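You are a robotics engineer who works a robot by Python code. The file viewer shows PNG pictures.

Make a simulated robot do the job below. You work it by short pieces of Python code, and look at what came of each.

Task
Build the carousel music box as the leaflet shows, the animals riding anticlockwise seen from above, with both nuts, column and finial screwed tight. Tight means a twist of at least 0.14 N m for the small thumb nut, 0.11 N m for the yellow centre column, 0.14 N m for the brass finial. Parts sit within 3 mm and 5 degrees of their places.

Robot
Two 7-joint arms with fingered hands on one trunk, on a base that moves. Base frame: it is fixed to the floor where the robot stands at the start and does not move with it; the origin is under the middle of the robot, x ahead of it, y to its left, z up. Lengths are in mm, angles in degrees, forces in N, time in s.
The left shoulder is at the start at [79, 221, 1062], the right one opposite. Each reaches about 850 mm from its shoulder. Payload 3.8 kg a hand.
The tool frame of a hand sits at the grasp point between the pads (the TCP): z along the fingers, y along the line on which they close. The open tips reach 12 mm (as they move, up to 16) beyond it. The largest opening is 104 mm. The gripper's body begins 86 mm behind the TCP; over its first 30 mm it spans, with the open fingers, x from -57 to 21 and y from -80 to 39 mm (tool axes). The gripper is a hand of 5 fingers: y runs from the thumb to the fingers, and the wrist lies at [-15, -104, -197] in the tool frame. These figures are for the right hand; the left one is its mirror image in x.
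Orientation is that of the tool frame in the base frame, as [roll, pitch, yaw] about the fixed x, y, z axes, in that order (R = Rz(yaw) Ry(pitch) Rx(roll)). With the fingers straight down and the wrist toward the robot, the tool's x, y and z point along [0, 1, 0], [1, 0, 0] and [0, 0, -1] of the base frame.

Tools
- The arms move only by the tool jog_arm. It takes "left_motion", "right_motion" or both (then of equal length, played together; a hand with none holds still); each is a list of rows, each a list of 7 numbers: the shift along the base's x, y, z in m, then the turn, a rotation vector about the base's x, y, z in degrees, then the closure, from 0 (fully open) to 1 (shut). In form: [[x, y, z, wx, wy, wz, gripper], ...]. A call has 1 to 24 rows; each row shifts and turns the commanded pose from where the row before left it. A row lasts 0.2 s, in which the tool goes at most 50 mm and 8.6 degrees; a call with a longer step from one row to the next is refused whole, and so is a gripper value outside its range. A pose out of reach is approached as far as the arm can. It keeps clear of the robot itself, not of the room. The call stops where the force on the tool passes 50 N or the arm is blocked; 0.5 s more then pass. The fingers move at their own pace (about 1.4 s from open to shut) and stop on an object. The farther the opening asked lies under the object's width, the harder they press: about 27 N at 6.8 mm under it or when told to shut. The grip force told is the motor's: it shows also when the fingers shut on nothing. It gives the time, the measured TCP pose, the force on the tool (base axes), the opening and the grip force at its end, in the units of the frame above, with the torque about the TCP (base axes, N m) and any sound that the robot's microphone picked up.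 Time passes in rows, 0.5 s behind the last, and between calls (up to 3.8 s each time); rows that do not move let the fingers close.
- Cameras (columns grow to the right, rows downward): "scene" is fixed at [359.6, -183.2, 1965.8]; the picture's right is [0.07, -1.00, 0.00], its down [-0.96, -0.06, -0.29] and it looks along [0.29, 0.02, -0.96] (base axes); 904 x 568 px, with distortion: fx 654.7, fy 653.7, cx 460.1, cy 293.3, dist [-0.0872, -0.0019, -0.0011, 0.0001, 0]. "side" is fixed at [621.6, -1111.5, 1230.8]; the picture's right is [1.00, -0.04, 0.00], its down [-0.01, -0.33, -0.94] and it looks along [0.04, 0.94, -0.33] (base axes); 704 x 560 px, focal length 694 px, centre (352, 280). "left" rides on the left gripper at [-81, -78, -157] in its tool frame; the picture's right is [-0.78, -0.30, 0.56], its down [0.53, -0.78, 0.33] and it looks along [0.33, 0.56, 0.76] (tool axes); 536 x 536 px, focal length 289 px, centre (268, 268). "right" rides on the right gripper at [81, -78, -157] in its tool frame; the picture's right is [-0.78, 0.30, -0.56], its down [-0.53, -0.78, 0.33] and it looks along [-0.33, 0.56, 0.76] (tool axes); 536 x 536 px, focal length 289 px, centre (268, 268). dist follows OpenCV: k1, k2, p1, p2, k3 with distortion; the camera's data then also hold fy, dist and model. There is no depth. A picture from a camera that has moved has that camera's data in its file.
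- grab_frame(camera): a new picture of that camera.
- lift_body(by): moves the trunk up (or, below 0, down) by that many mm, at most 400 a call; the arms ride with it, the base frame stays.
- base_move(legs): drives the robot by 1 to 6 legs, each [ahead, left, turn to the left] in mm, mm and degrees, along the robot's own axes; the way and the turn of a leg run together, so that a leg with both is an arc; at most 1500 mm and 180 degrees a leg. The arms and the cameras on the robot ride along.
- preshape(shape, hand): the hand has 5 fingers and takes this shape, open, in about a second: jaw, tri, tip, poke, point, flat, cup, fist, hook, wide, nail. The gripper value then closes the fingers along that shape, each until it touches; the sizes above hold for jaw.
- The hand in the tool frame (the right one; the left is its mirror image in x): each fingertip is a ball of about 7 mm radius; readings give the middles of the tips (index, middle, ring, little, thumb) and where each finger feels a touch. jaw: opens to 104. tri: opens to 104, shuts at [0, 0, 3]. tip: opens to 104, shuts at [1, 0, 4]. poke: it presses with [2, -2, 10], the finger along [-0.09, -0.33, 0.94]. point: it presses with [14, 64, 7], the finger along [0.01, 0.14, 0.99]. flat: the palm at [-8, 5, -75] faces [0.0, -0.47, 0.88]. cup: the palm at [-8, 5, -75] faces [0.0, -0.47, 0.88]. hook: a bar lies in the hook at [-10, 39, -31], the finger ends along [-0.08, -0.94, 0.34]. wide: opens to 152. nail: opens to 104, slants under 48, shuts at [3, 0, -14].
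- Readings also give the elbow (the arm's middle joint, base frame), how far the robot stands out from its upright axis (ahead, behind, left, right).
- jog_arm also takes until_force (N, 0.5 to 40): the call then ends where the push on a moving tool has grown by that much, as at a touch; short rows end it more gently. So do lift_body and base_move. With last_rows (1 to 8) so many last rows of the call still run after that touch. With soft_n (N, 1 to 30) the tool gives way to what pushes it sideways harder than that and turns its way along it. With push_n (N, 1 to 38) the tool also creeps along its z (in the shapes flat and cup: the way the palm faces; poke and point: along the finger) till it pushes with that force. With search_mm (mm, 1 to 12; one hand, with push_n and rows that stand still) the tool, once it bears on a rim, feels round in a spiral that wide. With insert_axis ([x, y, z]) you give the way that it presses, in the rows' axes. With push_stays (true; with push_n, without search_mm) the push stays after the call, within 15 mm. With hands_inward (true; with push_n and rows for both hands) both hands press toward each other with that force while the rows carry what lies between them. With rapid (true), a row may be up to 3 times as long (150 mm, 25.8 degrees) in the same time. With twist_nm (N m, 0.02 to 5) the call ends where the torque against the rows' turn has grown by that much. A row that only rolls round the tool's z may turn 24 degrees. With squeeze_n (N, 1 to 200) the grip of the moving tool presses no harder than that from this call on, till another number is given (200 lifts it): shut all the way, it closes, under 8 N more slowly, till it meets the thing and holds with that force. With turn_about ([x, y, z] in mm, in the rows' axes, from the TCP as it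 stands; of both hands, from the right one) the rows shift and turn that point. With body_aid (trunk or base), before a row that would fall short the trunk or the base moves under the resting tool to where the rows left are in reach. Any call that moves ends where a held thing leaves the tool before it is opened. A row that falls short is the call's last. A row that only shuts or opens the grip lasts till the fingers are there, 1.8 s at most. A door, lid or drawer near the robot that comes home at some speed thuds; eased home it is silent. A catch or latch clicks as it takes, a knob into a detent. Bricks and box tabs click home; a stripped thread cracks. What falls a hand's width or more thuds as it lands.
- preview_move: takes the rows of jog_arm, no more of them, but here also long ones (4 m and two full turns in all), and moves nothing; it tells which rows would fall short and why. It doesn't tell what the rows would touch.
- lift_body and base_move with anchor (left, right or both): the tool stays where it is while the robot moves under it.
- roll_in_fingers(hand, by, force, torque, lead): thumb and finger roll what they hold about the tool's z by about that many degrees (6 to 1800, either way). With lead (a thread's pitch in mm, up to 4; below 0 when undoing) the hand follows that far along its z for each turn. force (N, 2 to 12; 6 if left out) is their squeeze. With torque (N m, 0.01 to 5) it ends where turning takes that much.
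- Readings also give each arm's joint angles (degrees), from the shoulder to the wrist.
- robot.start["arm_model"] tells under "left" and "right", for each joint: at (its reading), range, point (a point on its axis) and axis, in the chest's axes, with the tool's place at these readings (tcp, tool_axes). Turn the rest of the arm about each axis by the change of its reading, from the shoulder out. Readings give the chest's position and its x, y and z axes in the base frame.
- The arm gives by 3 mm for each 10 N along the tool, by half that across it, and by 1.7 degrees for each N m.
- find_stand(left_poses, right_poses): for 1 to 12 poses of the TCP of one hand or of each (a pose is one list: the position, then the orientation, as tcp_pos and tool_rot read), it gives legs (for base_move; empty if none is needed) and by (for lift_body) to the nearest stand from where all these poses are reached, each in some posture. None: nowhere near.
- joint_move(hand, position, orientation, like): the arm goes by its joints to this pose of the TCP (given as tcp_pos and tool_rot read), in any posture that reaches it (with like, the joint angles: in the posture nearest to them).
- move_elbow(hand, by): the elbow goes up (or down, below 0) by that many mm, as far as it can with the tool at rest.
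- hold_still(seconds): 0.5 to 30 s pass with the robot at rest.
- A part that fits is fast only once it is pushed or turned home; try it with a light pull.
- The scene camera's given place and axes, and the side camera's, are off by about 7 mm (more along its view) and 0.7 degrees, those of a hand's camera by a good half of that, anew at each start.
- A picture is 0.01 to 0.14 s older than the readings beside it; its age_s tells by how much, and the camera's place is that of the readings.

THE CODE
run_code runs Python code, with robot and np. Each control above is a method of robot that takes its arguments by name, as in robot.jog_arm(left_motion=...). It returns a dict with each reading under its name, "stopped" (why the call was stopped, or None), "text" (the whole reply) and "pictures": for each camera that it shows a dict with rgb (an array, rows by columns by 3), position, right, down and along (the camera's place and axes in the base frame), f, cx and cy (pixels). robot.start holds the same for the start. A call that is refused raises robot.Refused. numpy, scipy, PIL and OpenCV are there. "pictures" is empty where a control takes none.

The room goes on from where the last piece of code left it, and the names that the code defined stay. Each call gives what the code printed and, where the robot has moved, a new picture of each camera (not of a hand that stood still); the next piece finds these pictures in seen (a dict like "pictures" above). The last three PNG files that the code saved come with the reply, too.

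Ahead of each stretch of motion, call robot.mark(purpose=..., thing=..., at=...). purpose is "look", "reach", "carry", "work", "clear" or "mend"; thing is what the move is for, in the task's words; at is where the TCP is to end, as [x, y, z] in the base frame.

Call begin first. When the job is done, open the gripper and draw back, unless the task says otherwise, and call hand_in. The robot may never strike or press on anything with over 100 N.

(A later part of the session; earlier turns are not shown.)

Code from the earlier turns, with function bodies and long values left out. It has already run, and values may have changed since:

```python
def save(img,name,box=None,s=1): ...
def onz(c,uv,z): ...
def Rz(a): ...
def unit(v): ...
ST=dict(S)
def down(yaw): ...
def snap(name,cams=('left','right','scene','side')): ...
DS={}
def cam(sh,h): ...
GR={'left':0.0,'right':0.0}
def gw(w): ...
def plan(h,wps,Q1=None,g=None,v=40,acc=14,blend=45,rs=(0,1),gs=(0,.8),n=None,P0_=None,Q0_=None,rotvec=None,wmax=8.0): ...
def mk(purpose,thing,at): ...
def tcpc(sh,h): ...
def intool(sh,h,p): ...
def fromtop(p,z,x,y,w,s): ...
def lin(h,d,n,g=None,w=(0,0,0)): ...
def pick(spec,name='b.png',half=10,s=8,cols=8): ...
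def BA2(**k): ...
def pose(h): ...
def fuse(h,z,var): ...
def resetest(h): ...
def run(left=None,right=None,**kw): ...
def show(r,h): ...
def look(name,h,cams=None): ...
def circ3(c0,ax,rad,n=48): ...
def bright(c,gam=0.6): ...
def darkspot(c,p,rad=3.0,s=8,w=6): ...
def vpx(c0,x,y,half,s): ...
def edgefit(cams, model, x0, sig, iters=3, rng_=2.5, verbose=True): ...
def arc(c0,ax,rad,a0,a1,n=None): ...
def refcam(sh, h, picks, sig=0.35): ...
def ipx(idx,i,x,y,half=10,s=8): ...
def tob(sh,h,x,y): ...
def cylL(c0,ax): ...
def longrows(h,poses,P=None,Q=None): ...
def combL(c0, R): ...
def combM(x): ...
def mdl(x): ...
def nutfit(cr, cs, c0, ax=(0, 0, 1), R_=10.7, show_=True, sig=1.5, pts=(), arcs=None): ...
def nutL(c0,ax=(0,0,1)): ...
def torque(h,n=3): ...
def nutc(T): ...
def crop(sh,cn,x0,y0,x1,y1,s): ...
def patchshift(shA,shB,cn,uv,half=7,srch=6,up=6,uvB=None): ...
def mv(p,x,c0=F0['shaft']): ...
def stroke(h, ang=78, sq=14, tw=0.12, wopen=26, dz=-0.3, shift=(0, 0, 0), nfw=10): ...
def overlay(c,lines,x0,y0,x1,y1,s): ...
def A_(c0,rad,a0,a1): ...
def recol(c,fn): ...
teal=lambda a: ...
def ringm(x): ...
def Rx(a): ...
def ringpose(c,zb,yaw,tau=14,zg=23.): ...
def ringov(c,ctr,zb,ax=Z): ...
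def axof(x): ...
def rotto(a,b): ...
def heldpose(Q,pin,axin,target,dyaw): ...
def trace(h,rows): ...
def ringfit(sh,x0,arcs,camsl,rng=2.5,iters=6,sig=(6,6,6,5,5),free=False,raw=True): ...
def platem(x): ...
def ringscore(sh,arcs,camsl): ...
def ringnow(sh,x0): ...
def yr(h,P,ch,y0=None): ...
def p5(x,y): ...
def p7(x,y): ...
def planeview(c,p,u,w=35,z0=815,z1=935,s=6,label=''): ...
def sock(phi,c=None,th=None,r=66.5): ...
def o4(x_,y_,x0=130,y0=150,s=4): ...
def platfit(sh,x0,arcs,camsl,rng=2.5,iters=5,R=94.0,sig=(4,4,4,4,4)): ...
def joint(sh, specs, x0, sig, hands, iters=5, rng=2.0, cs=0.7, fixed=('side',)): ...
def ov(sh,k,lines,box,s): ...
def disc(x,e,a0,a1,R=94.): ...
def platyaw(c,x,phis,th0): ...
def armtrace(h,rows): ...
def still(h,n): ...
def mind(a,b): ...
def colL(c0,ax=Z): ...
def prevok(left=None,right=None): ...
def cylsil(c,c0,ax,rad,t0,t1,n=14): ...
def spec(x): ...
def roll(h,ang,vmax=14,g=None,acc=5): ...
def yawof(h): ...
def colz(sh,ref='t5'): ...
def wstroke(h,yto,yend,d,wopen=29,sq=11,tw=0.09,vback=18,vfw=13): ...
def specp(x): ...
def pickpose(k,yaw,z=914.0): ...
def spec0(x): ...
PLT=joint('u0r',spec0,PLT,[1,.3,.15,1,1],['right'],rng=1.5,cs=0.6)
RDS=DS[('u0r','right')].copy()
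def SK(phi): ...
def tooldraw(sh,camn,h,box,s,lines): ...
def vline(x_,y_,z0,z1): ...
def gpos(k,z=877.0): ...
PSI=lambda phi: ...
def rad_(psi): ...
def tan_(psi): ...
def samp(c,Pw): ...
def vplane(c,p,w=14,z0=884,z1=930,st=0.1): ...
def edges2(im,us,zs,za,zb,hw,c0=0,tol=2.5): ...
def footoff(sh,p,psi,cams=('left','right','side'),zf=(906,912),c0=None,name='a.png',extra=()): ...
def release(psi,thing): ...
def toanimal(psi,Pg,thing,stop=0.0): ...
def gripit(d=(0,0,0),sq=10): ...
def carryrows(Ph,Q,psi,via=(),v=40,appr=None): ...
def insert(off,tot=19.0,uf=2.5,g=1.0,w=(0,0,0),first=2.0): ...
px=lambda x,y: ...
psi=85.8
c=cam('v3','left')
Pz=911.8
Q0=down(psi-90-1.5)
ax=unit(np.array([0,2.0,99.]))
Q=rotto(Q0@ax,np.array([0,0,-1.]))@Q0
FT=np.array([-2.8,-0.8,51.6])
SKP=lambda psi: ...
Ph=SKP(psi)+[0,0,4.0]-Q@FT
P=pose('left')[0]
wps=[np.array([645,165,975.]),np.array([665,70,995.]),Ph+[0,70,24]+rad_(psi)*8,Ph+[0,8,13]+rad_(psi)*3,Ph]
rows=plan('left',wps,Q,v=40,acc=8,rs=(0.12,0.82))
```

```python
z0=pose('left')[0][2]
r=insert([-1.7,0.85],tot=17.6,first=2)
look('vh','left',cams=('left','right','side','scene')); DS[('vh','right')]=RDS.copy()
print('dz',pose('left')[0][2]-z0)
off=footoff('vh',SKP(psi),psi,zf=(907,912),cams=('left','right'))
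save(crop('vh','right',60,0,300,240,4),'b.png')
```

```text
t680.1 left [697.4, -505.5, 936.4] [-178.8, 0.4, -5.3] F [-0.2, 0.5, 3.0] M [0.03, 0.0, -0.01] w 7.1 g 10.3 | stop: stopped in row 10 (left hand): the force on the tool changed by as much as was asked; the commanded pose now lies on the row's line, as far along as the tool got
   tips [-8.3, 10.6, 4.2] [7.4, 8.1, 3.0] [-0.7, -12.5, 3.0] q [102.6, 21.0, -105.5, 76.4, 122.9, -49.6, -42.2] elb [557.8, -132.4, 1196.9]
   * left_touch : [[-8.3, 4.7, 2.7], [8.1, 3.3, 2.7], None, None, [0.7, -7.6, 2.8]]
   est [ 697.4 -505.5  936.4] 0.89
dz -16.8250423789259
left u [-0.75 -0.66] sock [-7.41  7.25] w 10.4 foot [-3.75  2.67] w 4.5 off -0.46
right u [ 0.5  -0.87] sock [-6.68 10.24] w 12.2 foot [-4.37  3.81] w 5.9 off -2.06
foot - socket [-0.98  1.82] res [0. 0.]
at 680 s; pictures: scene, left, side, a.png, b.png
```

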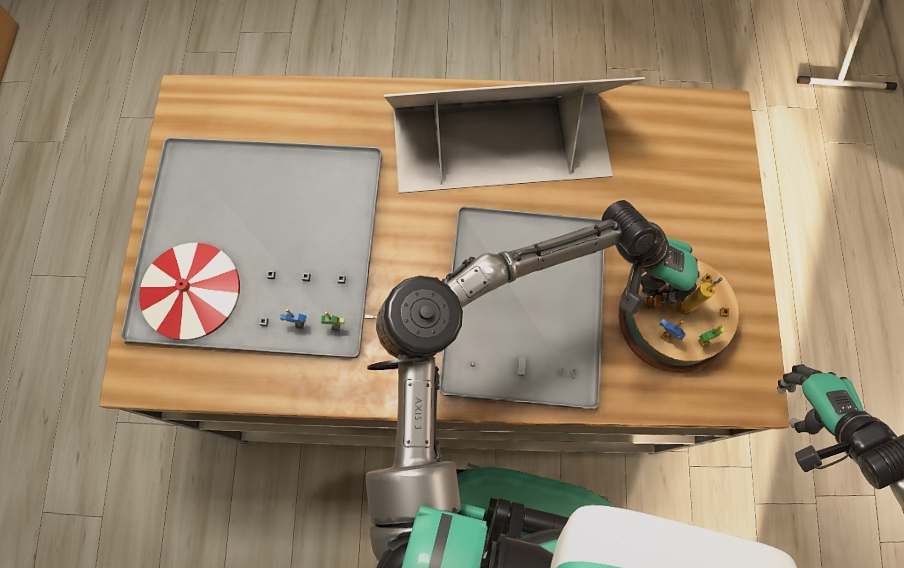

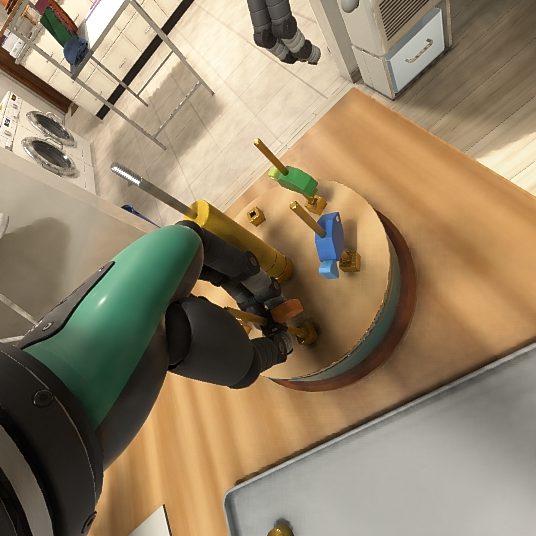

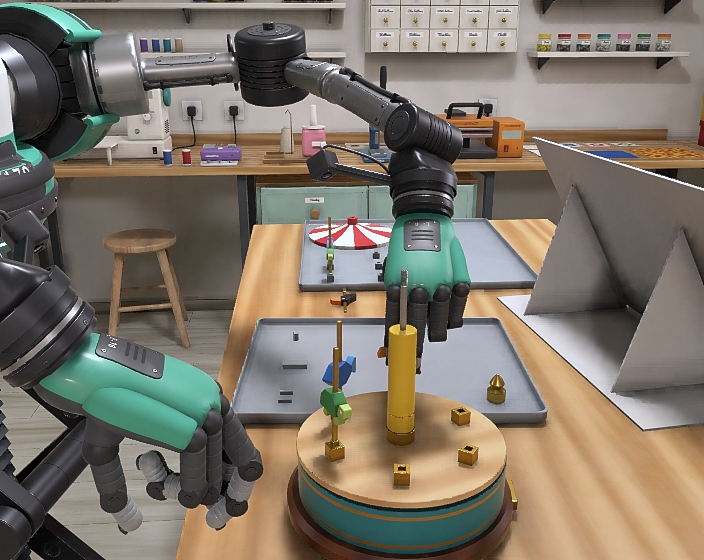

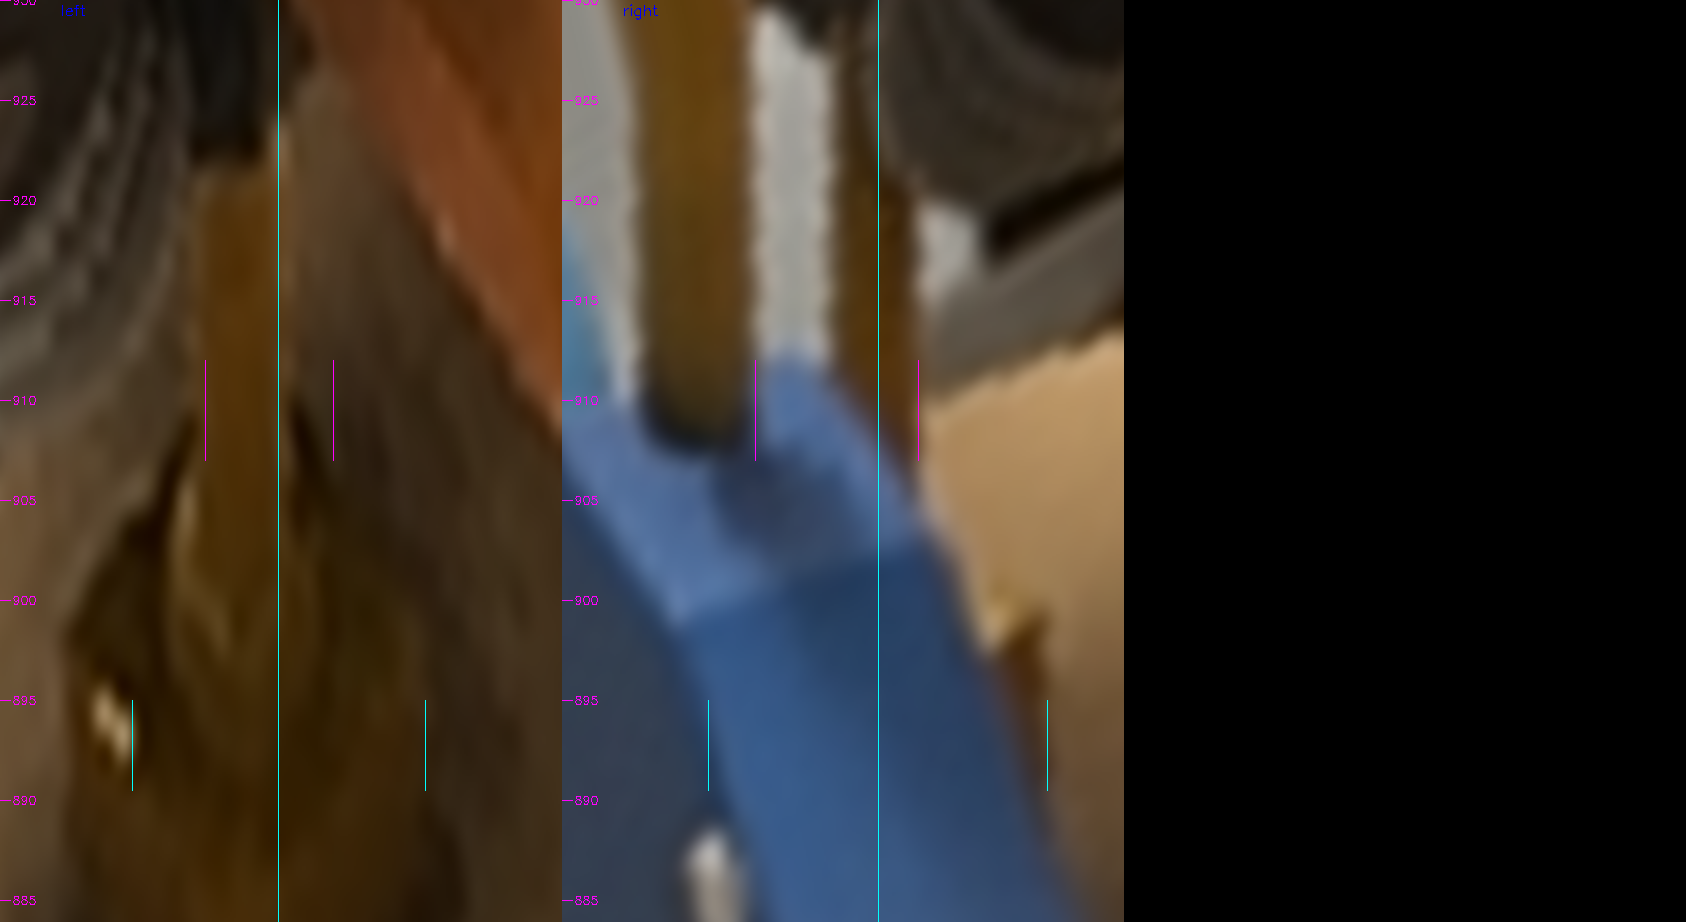

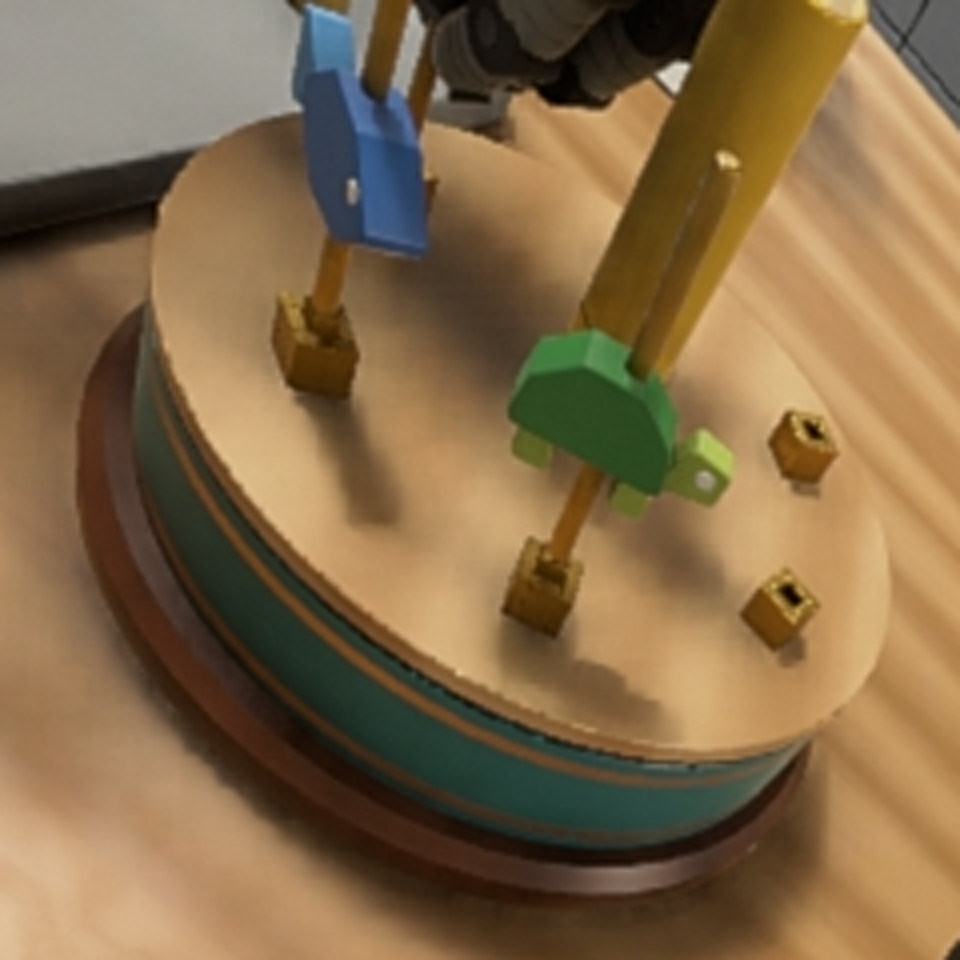

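```python
CEN=np.array([688.7,-569.9,0])
def orbitrows(ang,dz=1.2,g=1.0,wmax=7.0):
    P=pose('left')[0].copy(); rel=P-CEN; rel[2]=0
    prof=[1.5,3,5]; n=int(np.ceil((abs(ang)-2*sum(prof))/wmax)); mid=(abs(ang)-2*sum(prof))/n
    st=np.sign(ang)*np.array(prof+[mid]*n+prof[::-1]); rows=[]
    for i,a in enumerate(st):
        r2=Rz(a)@rel; d=r2-rel; rel=r2
        rows.append([d[0]/1000,d[1]/1000,(dz/1000 if i==0 else 0),0,0,float(a),g])
    return rows
rows=orbitrows(119.5); print(len(rows)); assert prevok(left=rows)
P=pose('left')[0]; Pe=CEN+Rz(119.5)@(P-CEN)
mk('work','platform',Pe)
r=run(left=rows,until_force=3.0,squeeze_n=5)
look('vi','left',cams=('left','right','side','scene')); DS[('vi','right')]=RDS.copy()
save(crop('vi','right',60,0,300,240,4),'b.png')
save(crop('vi','side',280,250,520,530,4),'a.png')
```

```text
21
t686.4 left [627.0, -593.0, 936.2] [-178.6, 0.1, 113.8] F [1.3, 0.6, 0.1] M [0.06, -0.05, -0.02] w 9.3 g 5.1 | stop: None
   tips [-9.1, 9.4, 3.7] [9.2, 10.5, 3.7] [0.2, -13.9, 4.0] q [100.1, -12.0, -100.3, 72.9, 65.4, -97.6, 118.4] elb [523.7, -297.8, 1189.6]
   * left_touch : [[-7.7, 5.2, 3.2], [7.5, 4.0, 3.8], None, None, [1.7, -7.9, 2.6]]
   est [ 627.23 -593.17  936.54] 0.8
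at 686 s; pictures: scene, left, side, b.png, a.png
```

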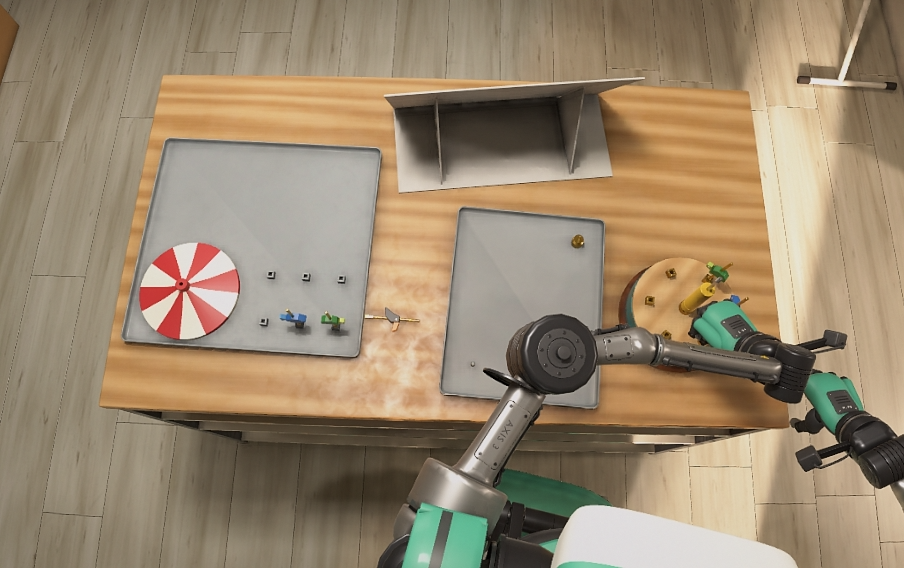

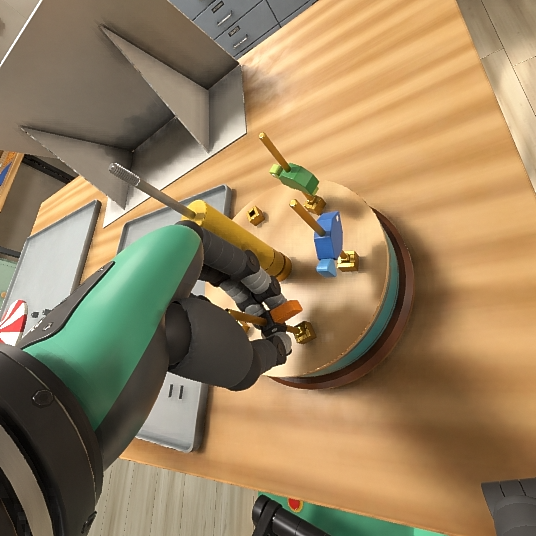

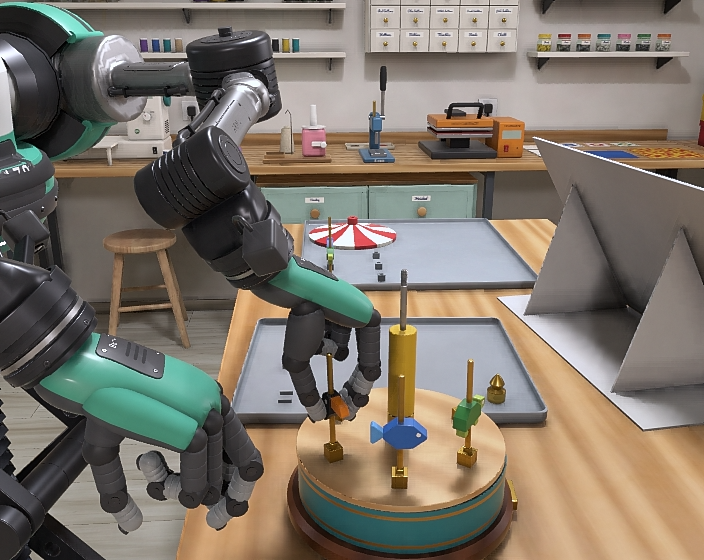

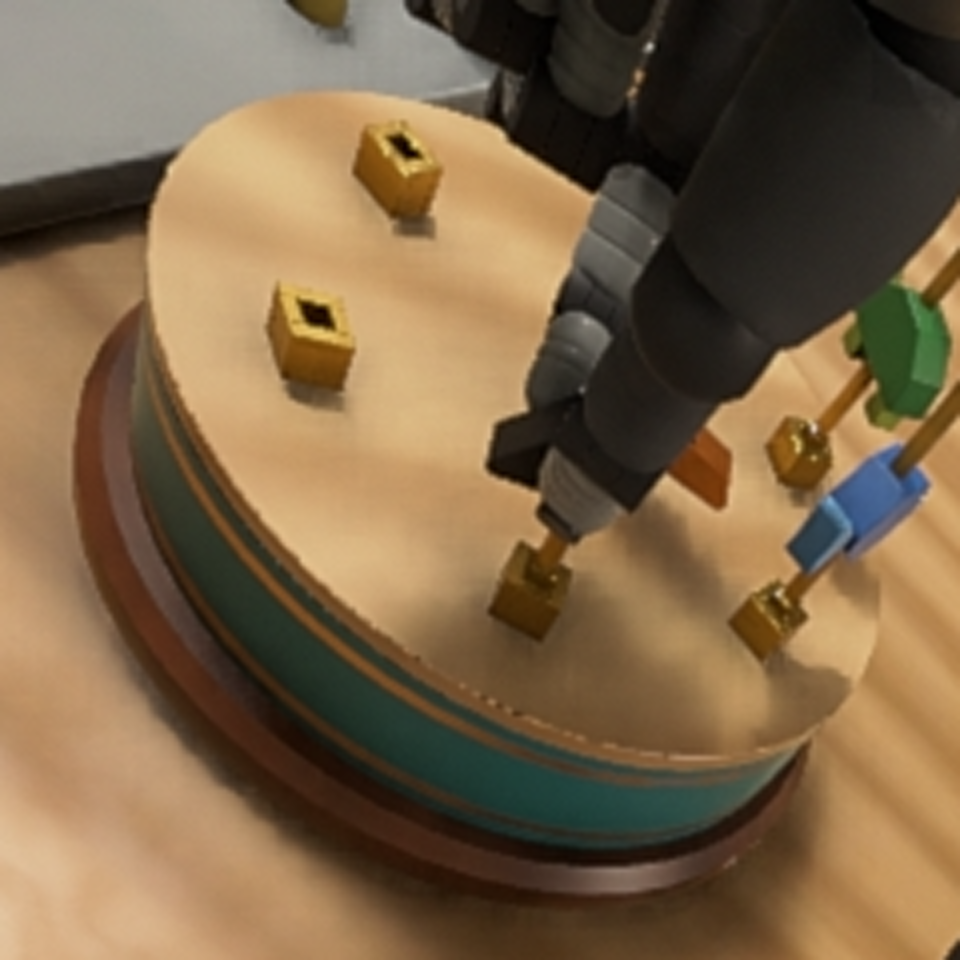

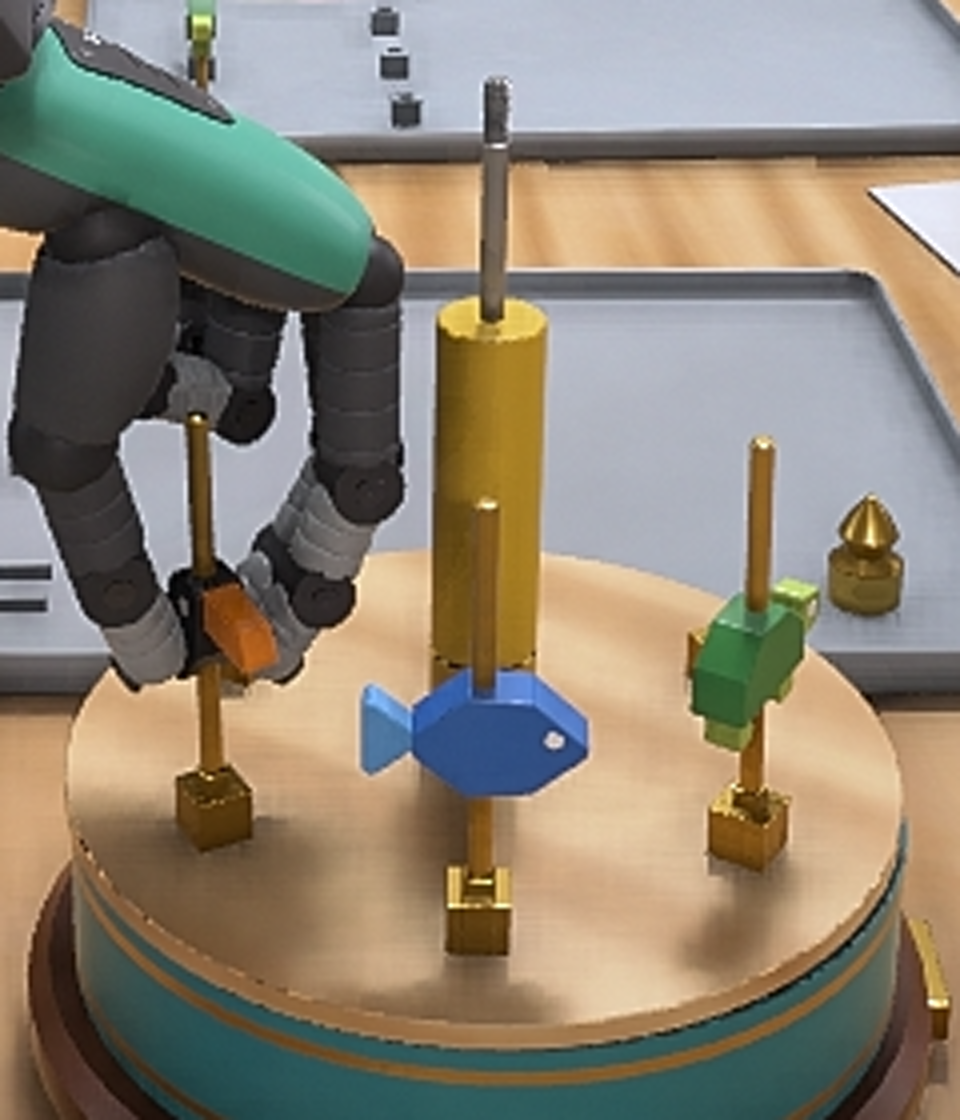

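```python
r=release(204,'toucan'); GR['left']=gw(21)
Pg=np.array([630.8,44.6,879.5])
rows=toanimal(204,Pg,'turtle')
T=np.round([t[0] for t in trace('left',rows)]); print(len(rows),T.tolist())
if len(rows)<=24 and prevok(left=rows):
    mk('reach','turtle',Pg)
    r=run(left=rows)
    look('vj','left',cams=('left','right','side','scene')); DS[('vj','right')]=RDS.copy()
    save(crop('vj','left',200,260,380,420,6),'a.png')
    save(crop('vj','side',280,190,520,530,4),'b.png')
```

```text
t687.9 left [627.0, -593.1, 936.5] [-178.6, 0.2, 113.8] F [0.0, -0.1, -0.7] M [-0.03, 0.03, 0.02] w 20.8 g 0.0 | stop: None
   tips [-8.7, 16.2, 3.7] [7.6, 16.6, 3.9] [-0.4, -19.1, 3.2] q [100.1, -11.9, -100.3, 73.0, 65.4, -97.6, 118.5] elb [526.4, -292.5, 1187.9]
   * left_mean force : [0.19, 0.24, 0.0]
   est [ 627.15 -593.7   936.1 ] 0.6
21 [[627.0, -594.0, 946.0], [627.0, -593.0, 965.0], [620.0, -589.0, 994.0], [615.0, -558.0, 1015.0], [615.0, -514.0, 1024.0], [616.0, -469.0, 1028.0], [617.0, -424.0, 1025.0], [619.0, -380.0, 1022.0], [621.0, -335.0, 1018.0], [622.0, -290.0, 1015.0], [624.0, -245.0, 1012.0], [626.0, -200.0, 1009.0], [627.0, -155.0, 1005.0], [629.0, -111.0, 1001.0], [630.0, -66.0, 994.0], [630.0, -22.0, 984.0], [631.0, 20.0, 969.0], [631.0, 42.0, 938.0], [631.0, 45.0, 909.0], [631.0, 45.0, 889.0], [631.0, 45.0, 880.0]]
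t692.6 left [630.5, 42.5, 881.8] [179.6, 0.0, 90.3] F [-0.1, -0.3, -0.7] M [0.0, 0.02, -0.01] w 25.7 g 0.2 | stop: None
   tips [-8.9, 20.4, 3.7] [8.0, 19.7, 3.4] [0.0, -21.3, 2.8] q [110.9, 117.7, -117.0, 122.6, 61.9, -46.7, 24.6] elb [211.6, 127.9, 1134.1]
   est [630.54  42.76 881.52] 0.84
at 693 s; pictures: scene, left, side, a.png, b.png
```

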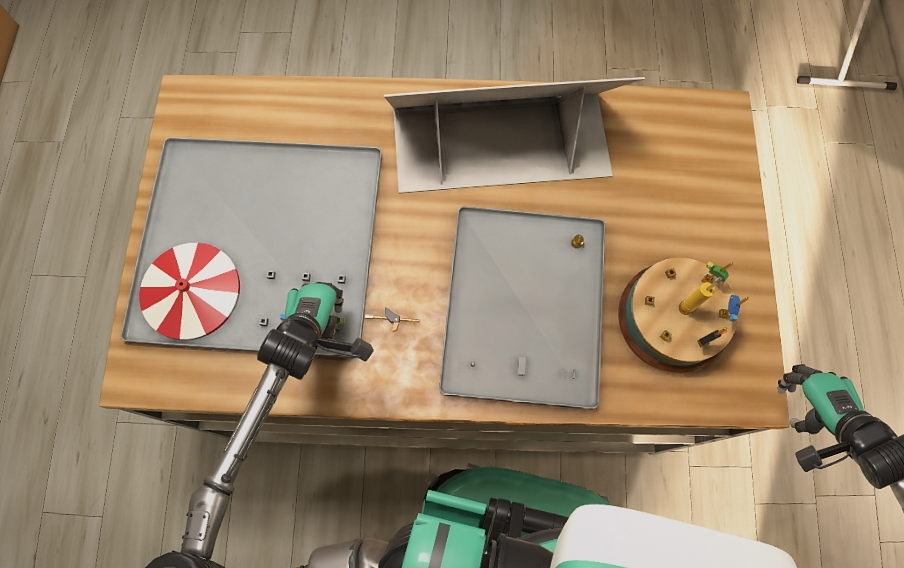

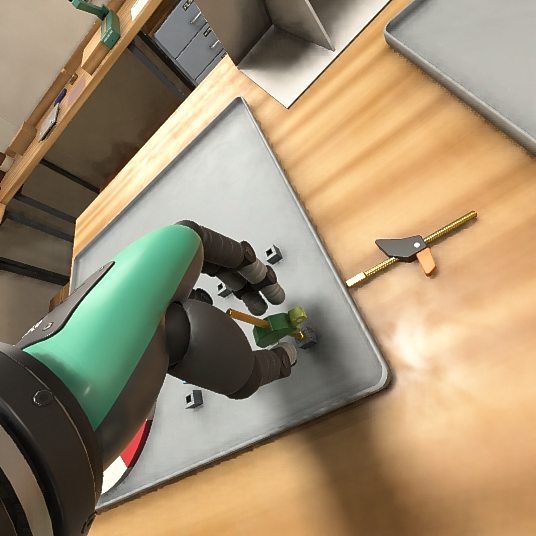

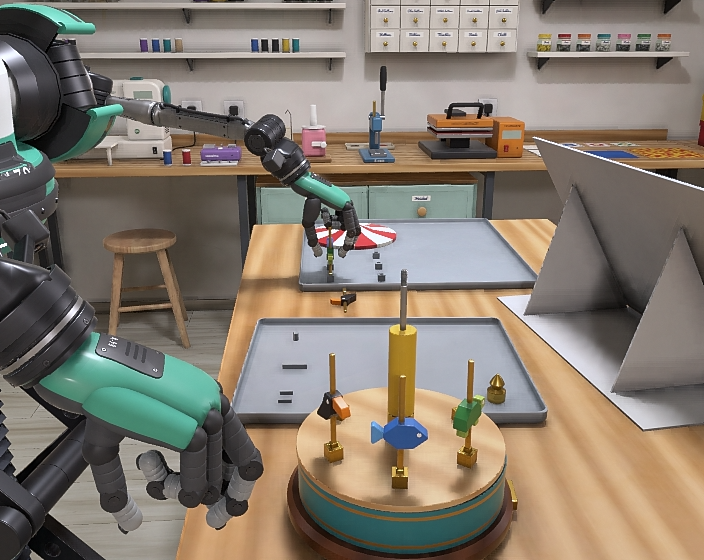

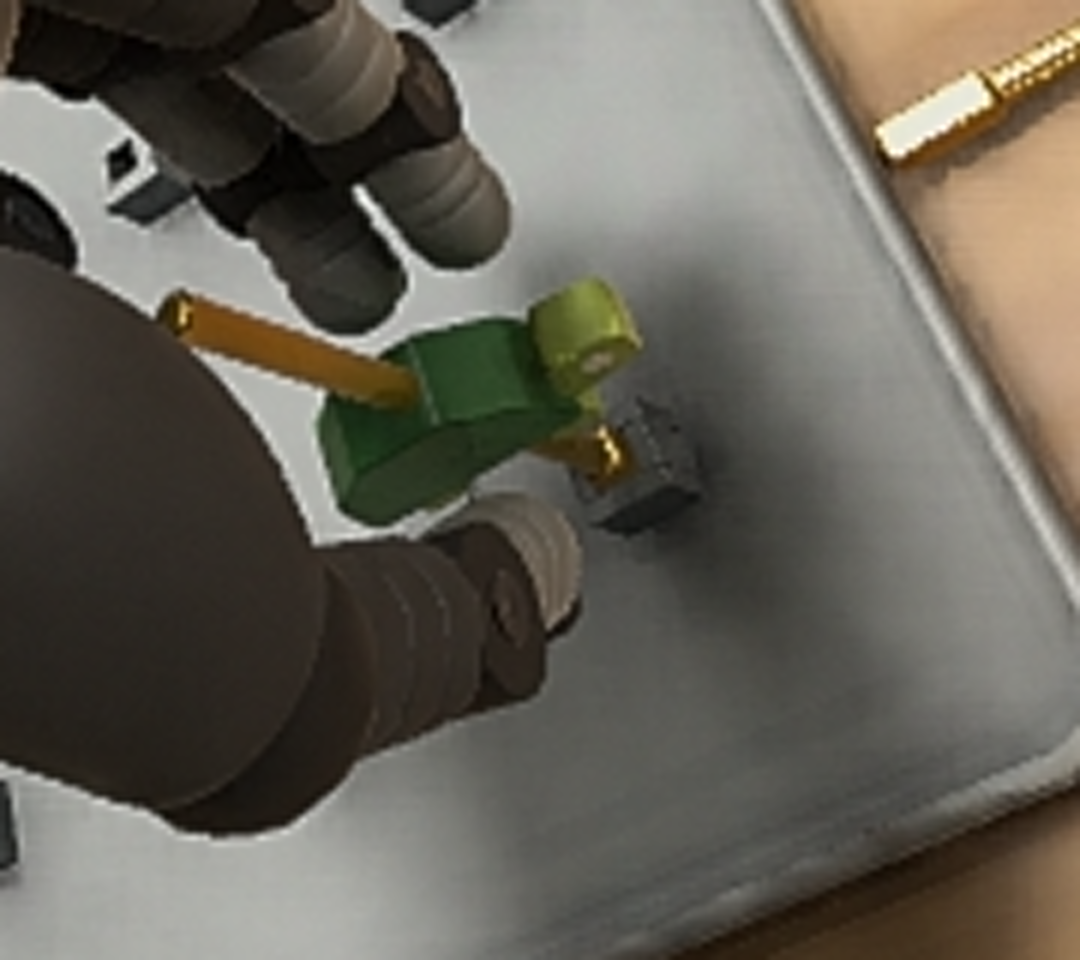

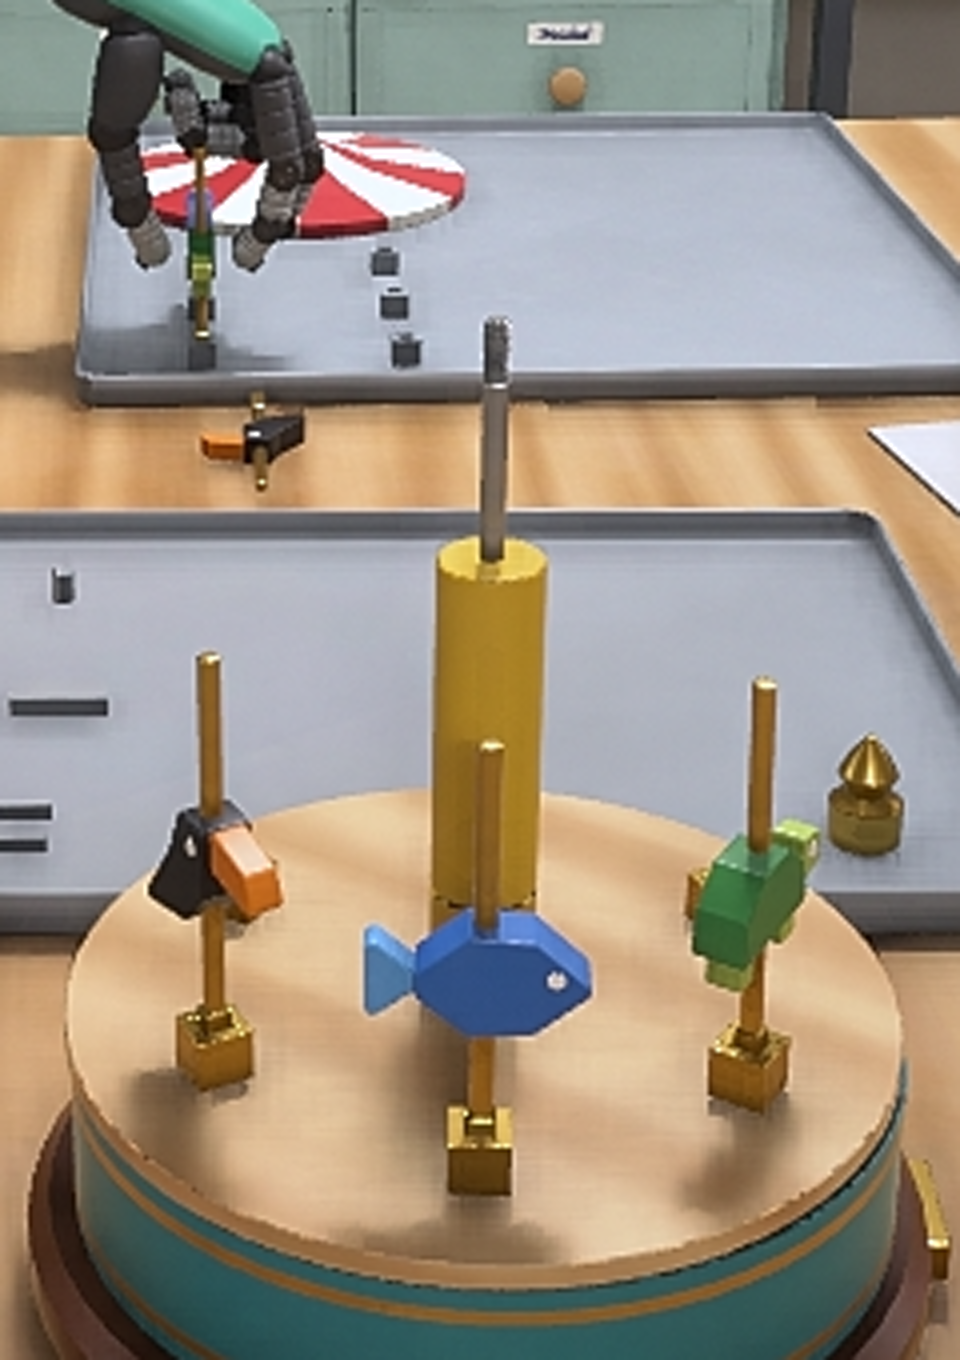

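```python
r=gripit((-0.2,0.8,-1.0))
tc=ST['left_touch']; ok=all(tc[i] is not None for i in (0,1,4)); print(ok)
P=pose('left')[0]
psi=144.3; Q=down(psi-90); FT=np.array([0.0,-1.0,P[2]-822.7]); Ph=SKP(psi)+[0,0,3.5]-Q@FT
rows=carryrows(Ph,Q,psi,via=[np.array([632,-40,960.])],v=38); print(len(rows),Ph)
if ok and len(rows)<=24 and prevok(left=rows):
    mk('carry','turtle',Ph-[0,0,16])
    r=run(left=rows)
    look('vk','left',cams=('left','right','side','scene')); DS[('vk','right')]=RDS.copy()
    off=footoff('vk',SKP(psi),psi)
```

```text
t694.5 left [631.6, 44.1, 881.0] [179.6, 0.1, 90.3] F [-0.5, -0.2, -1.0] M [0.01, -0.02, 0.01] w 8.5 g 10.3 | stop: None
   tips [-8.1, 11.4, 3.7] [8.5, 10.4, 4.7] [-0.8, -10.9, 3.3] q [110.8, 117.7, -117.2, 122.4, 61.8, -46.4, 24.4] elb [211.6, 127.9, 1134.1]
   * left_touch : [[-7.5, 6.5, 4.1], [7.7, 5.0, 3.4], None, None, [0.3, -5.5, 3.4]]
   est [630.99  43.34 880.59] 0.52
True
23 [ 635.24 -531.7   959.79]
t699.5 left [635.6, -530.4, 958.3] [-179.9, -0.1, 54.6] F [0.3, 0.0, -0.1] M [0.01, 0.0, 0.02] w 8.4 g 10.2 | stop: None
   tips [-8.7, 11.8, 2.6] [8.9, 9.7, 3.7] [-0.8, -10.9, 3.3] q [107.4, 19.7, -104.2, 105.7, 61.8, -61.1, 71.5] elb [549.9, -137.0, 1223.8]
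   * left_touch : [[-9.2, 7.5, 2.3], [7.6, 5.1, 3.5], None, None, [-0.7, -6.5, 3.4]]
   est [ 635.55 -530.57  958.49] 0.83
left u [ 0.2  -0.98] sock [-10.69   7.26] w 12.7 foot [-5.43  2.37] w 5.5 off 0.18
right u [ 0.52 -0.85] sock [-8.26  8.24] w 12.6 foot [-3.83  3.45] w 5.6 off -0.18
side u [ 1.   -0.02] sock [-9.65  9.35] w 13.7 foot [-5.35  3.52] w 6.4 off -0.76
foot - socket [-0.78 -0.31] res [-0.03  0.04 -0.01]
at 700 s; pictures: scene, left, side, a.png
```

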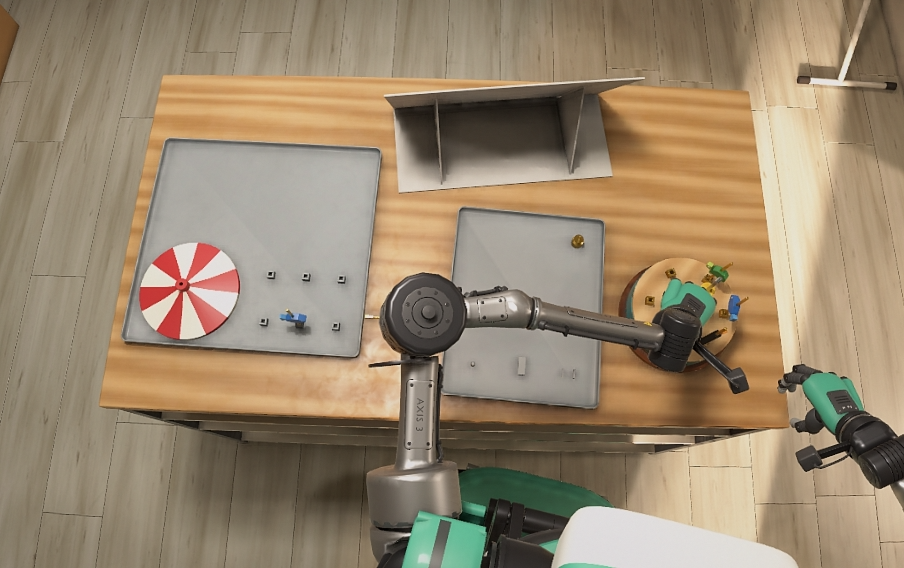

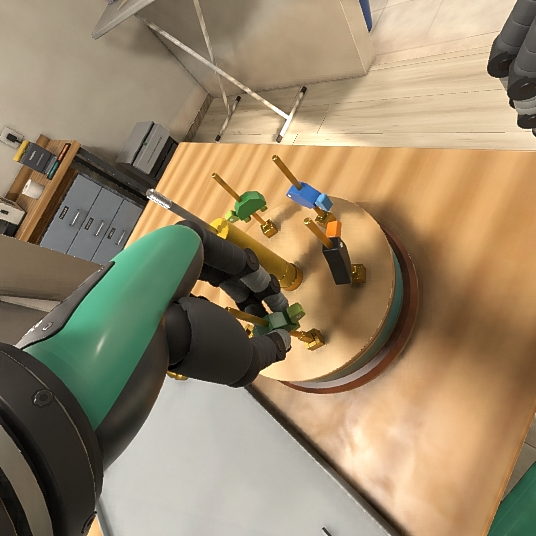

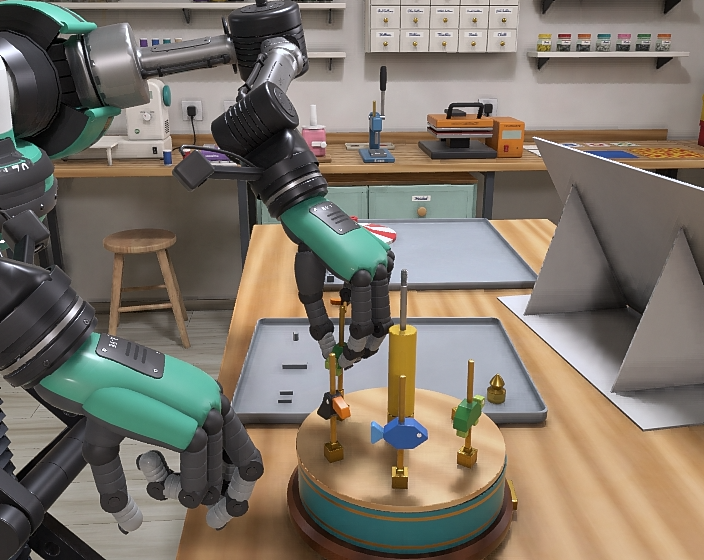

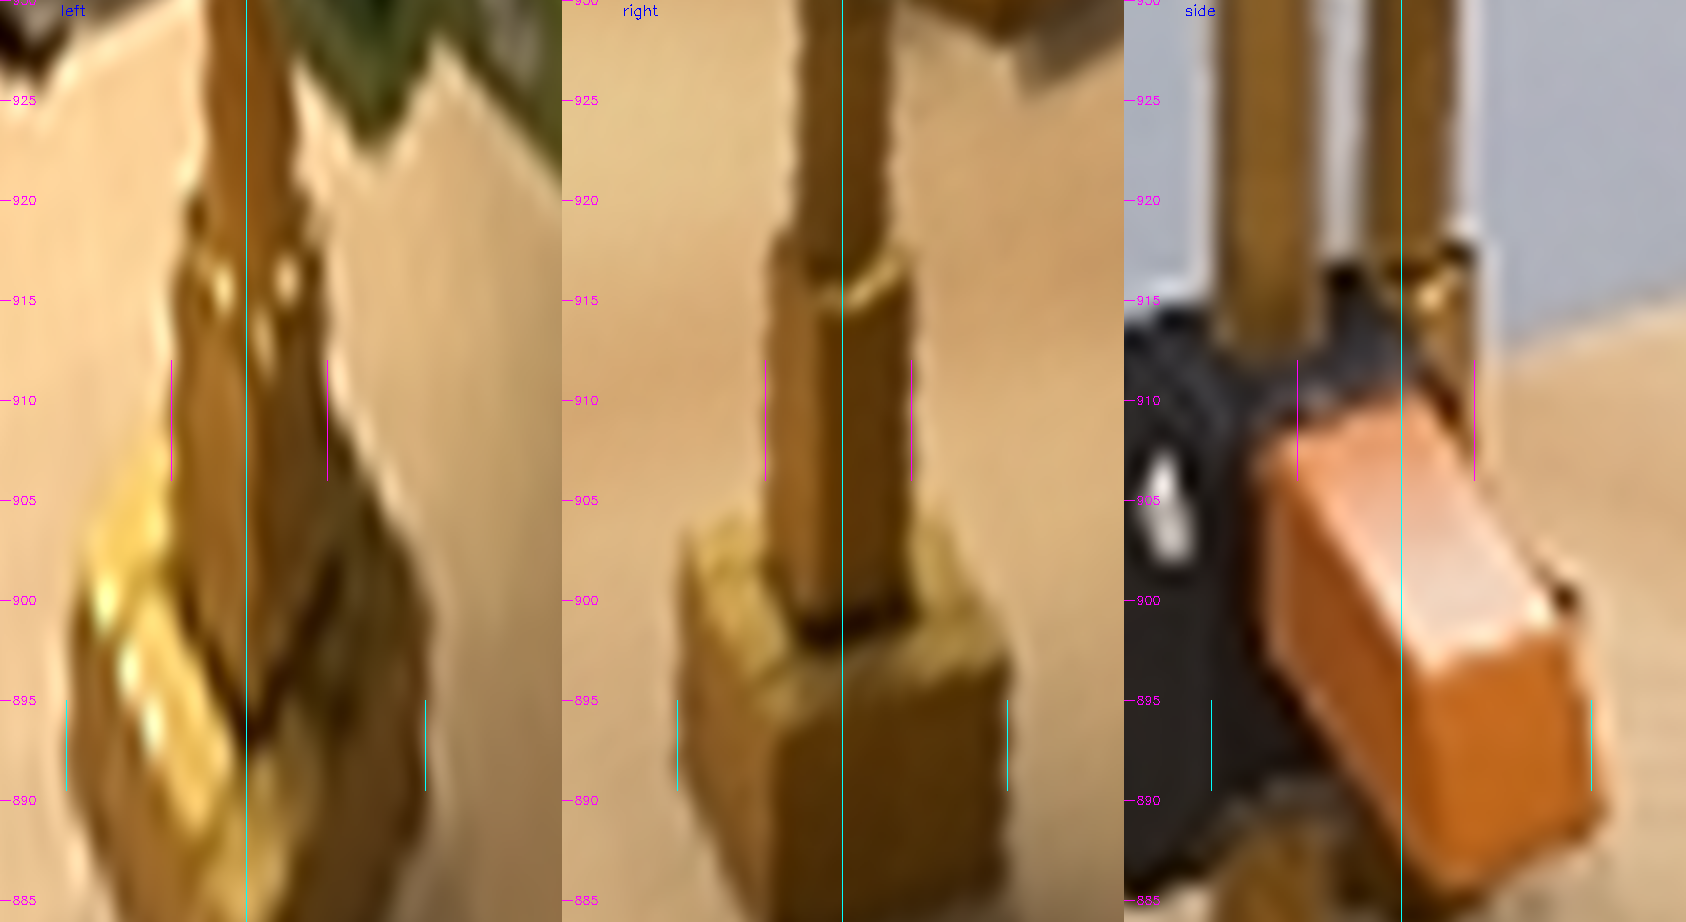

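```python
z0=pose('left')[0][2]
r=insert([-0.45,-0.25],tot=16.8,first=2)
look('vl','left',cams=('left','right','side','scene')); DS[('vl','right')]=RDS.copy()
print('dz',pose('left')[0][2]-z0)
off=footoff('vl',SKP(psi),psi,zf=(907,912),cams=('left','right'))
```

```text
t701.8 left [635.3, -530.6, 948.6] [-180.0, -0.1, 54.6] F [0.5, -1.1, -0.2] M [0.0, -0.03, -0.01] w 8.6 g 10.5 | stop: stopped in row 9 (left hand): the force on the tool changed by as much as was asked; the commanded pose now lies on the row's line, as far along as the tool got
   tips [-9.2, 10.5, 2.6] [8.9, 9.7, 3.7] [0.4, -12.2, 3.2] q [106.2, 19.7, -104.8, 105.6, 60.2, -60.6, 72.2] elb [552.7, -136.1, 1221.3]
   * left_touch : [[-8.5, 6.3, 3.4], [8.3, 4.9, 3.4], None, None, [0.8, -6.9, 2.9]]
   est [ 635.3 -530.6  948.6] 0.89
dz -10.309845465992794
left u [ 0.2  -0.98] sock [-10.04   7.84] w 12.7 foot [-3.68  1.96] w 4.0 off 0.24
right u [ 0.52 -0.85] sock [-8.38  8.21] w 12.6 foot [-2.22  2.38] w 3.5 off 0.16
foot - socket [-0.14 -0.28] res [0. 0.]
at 702 s; pictures: scene, left, side, a.png
```

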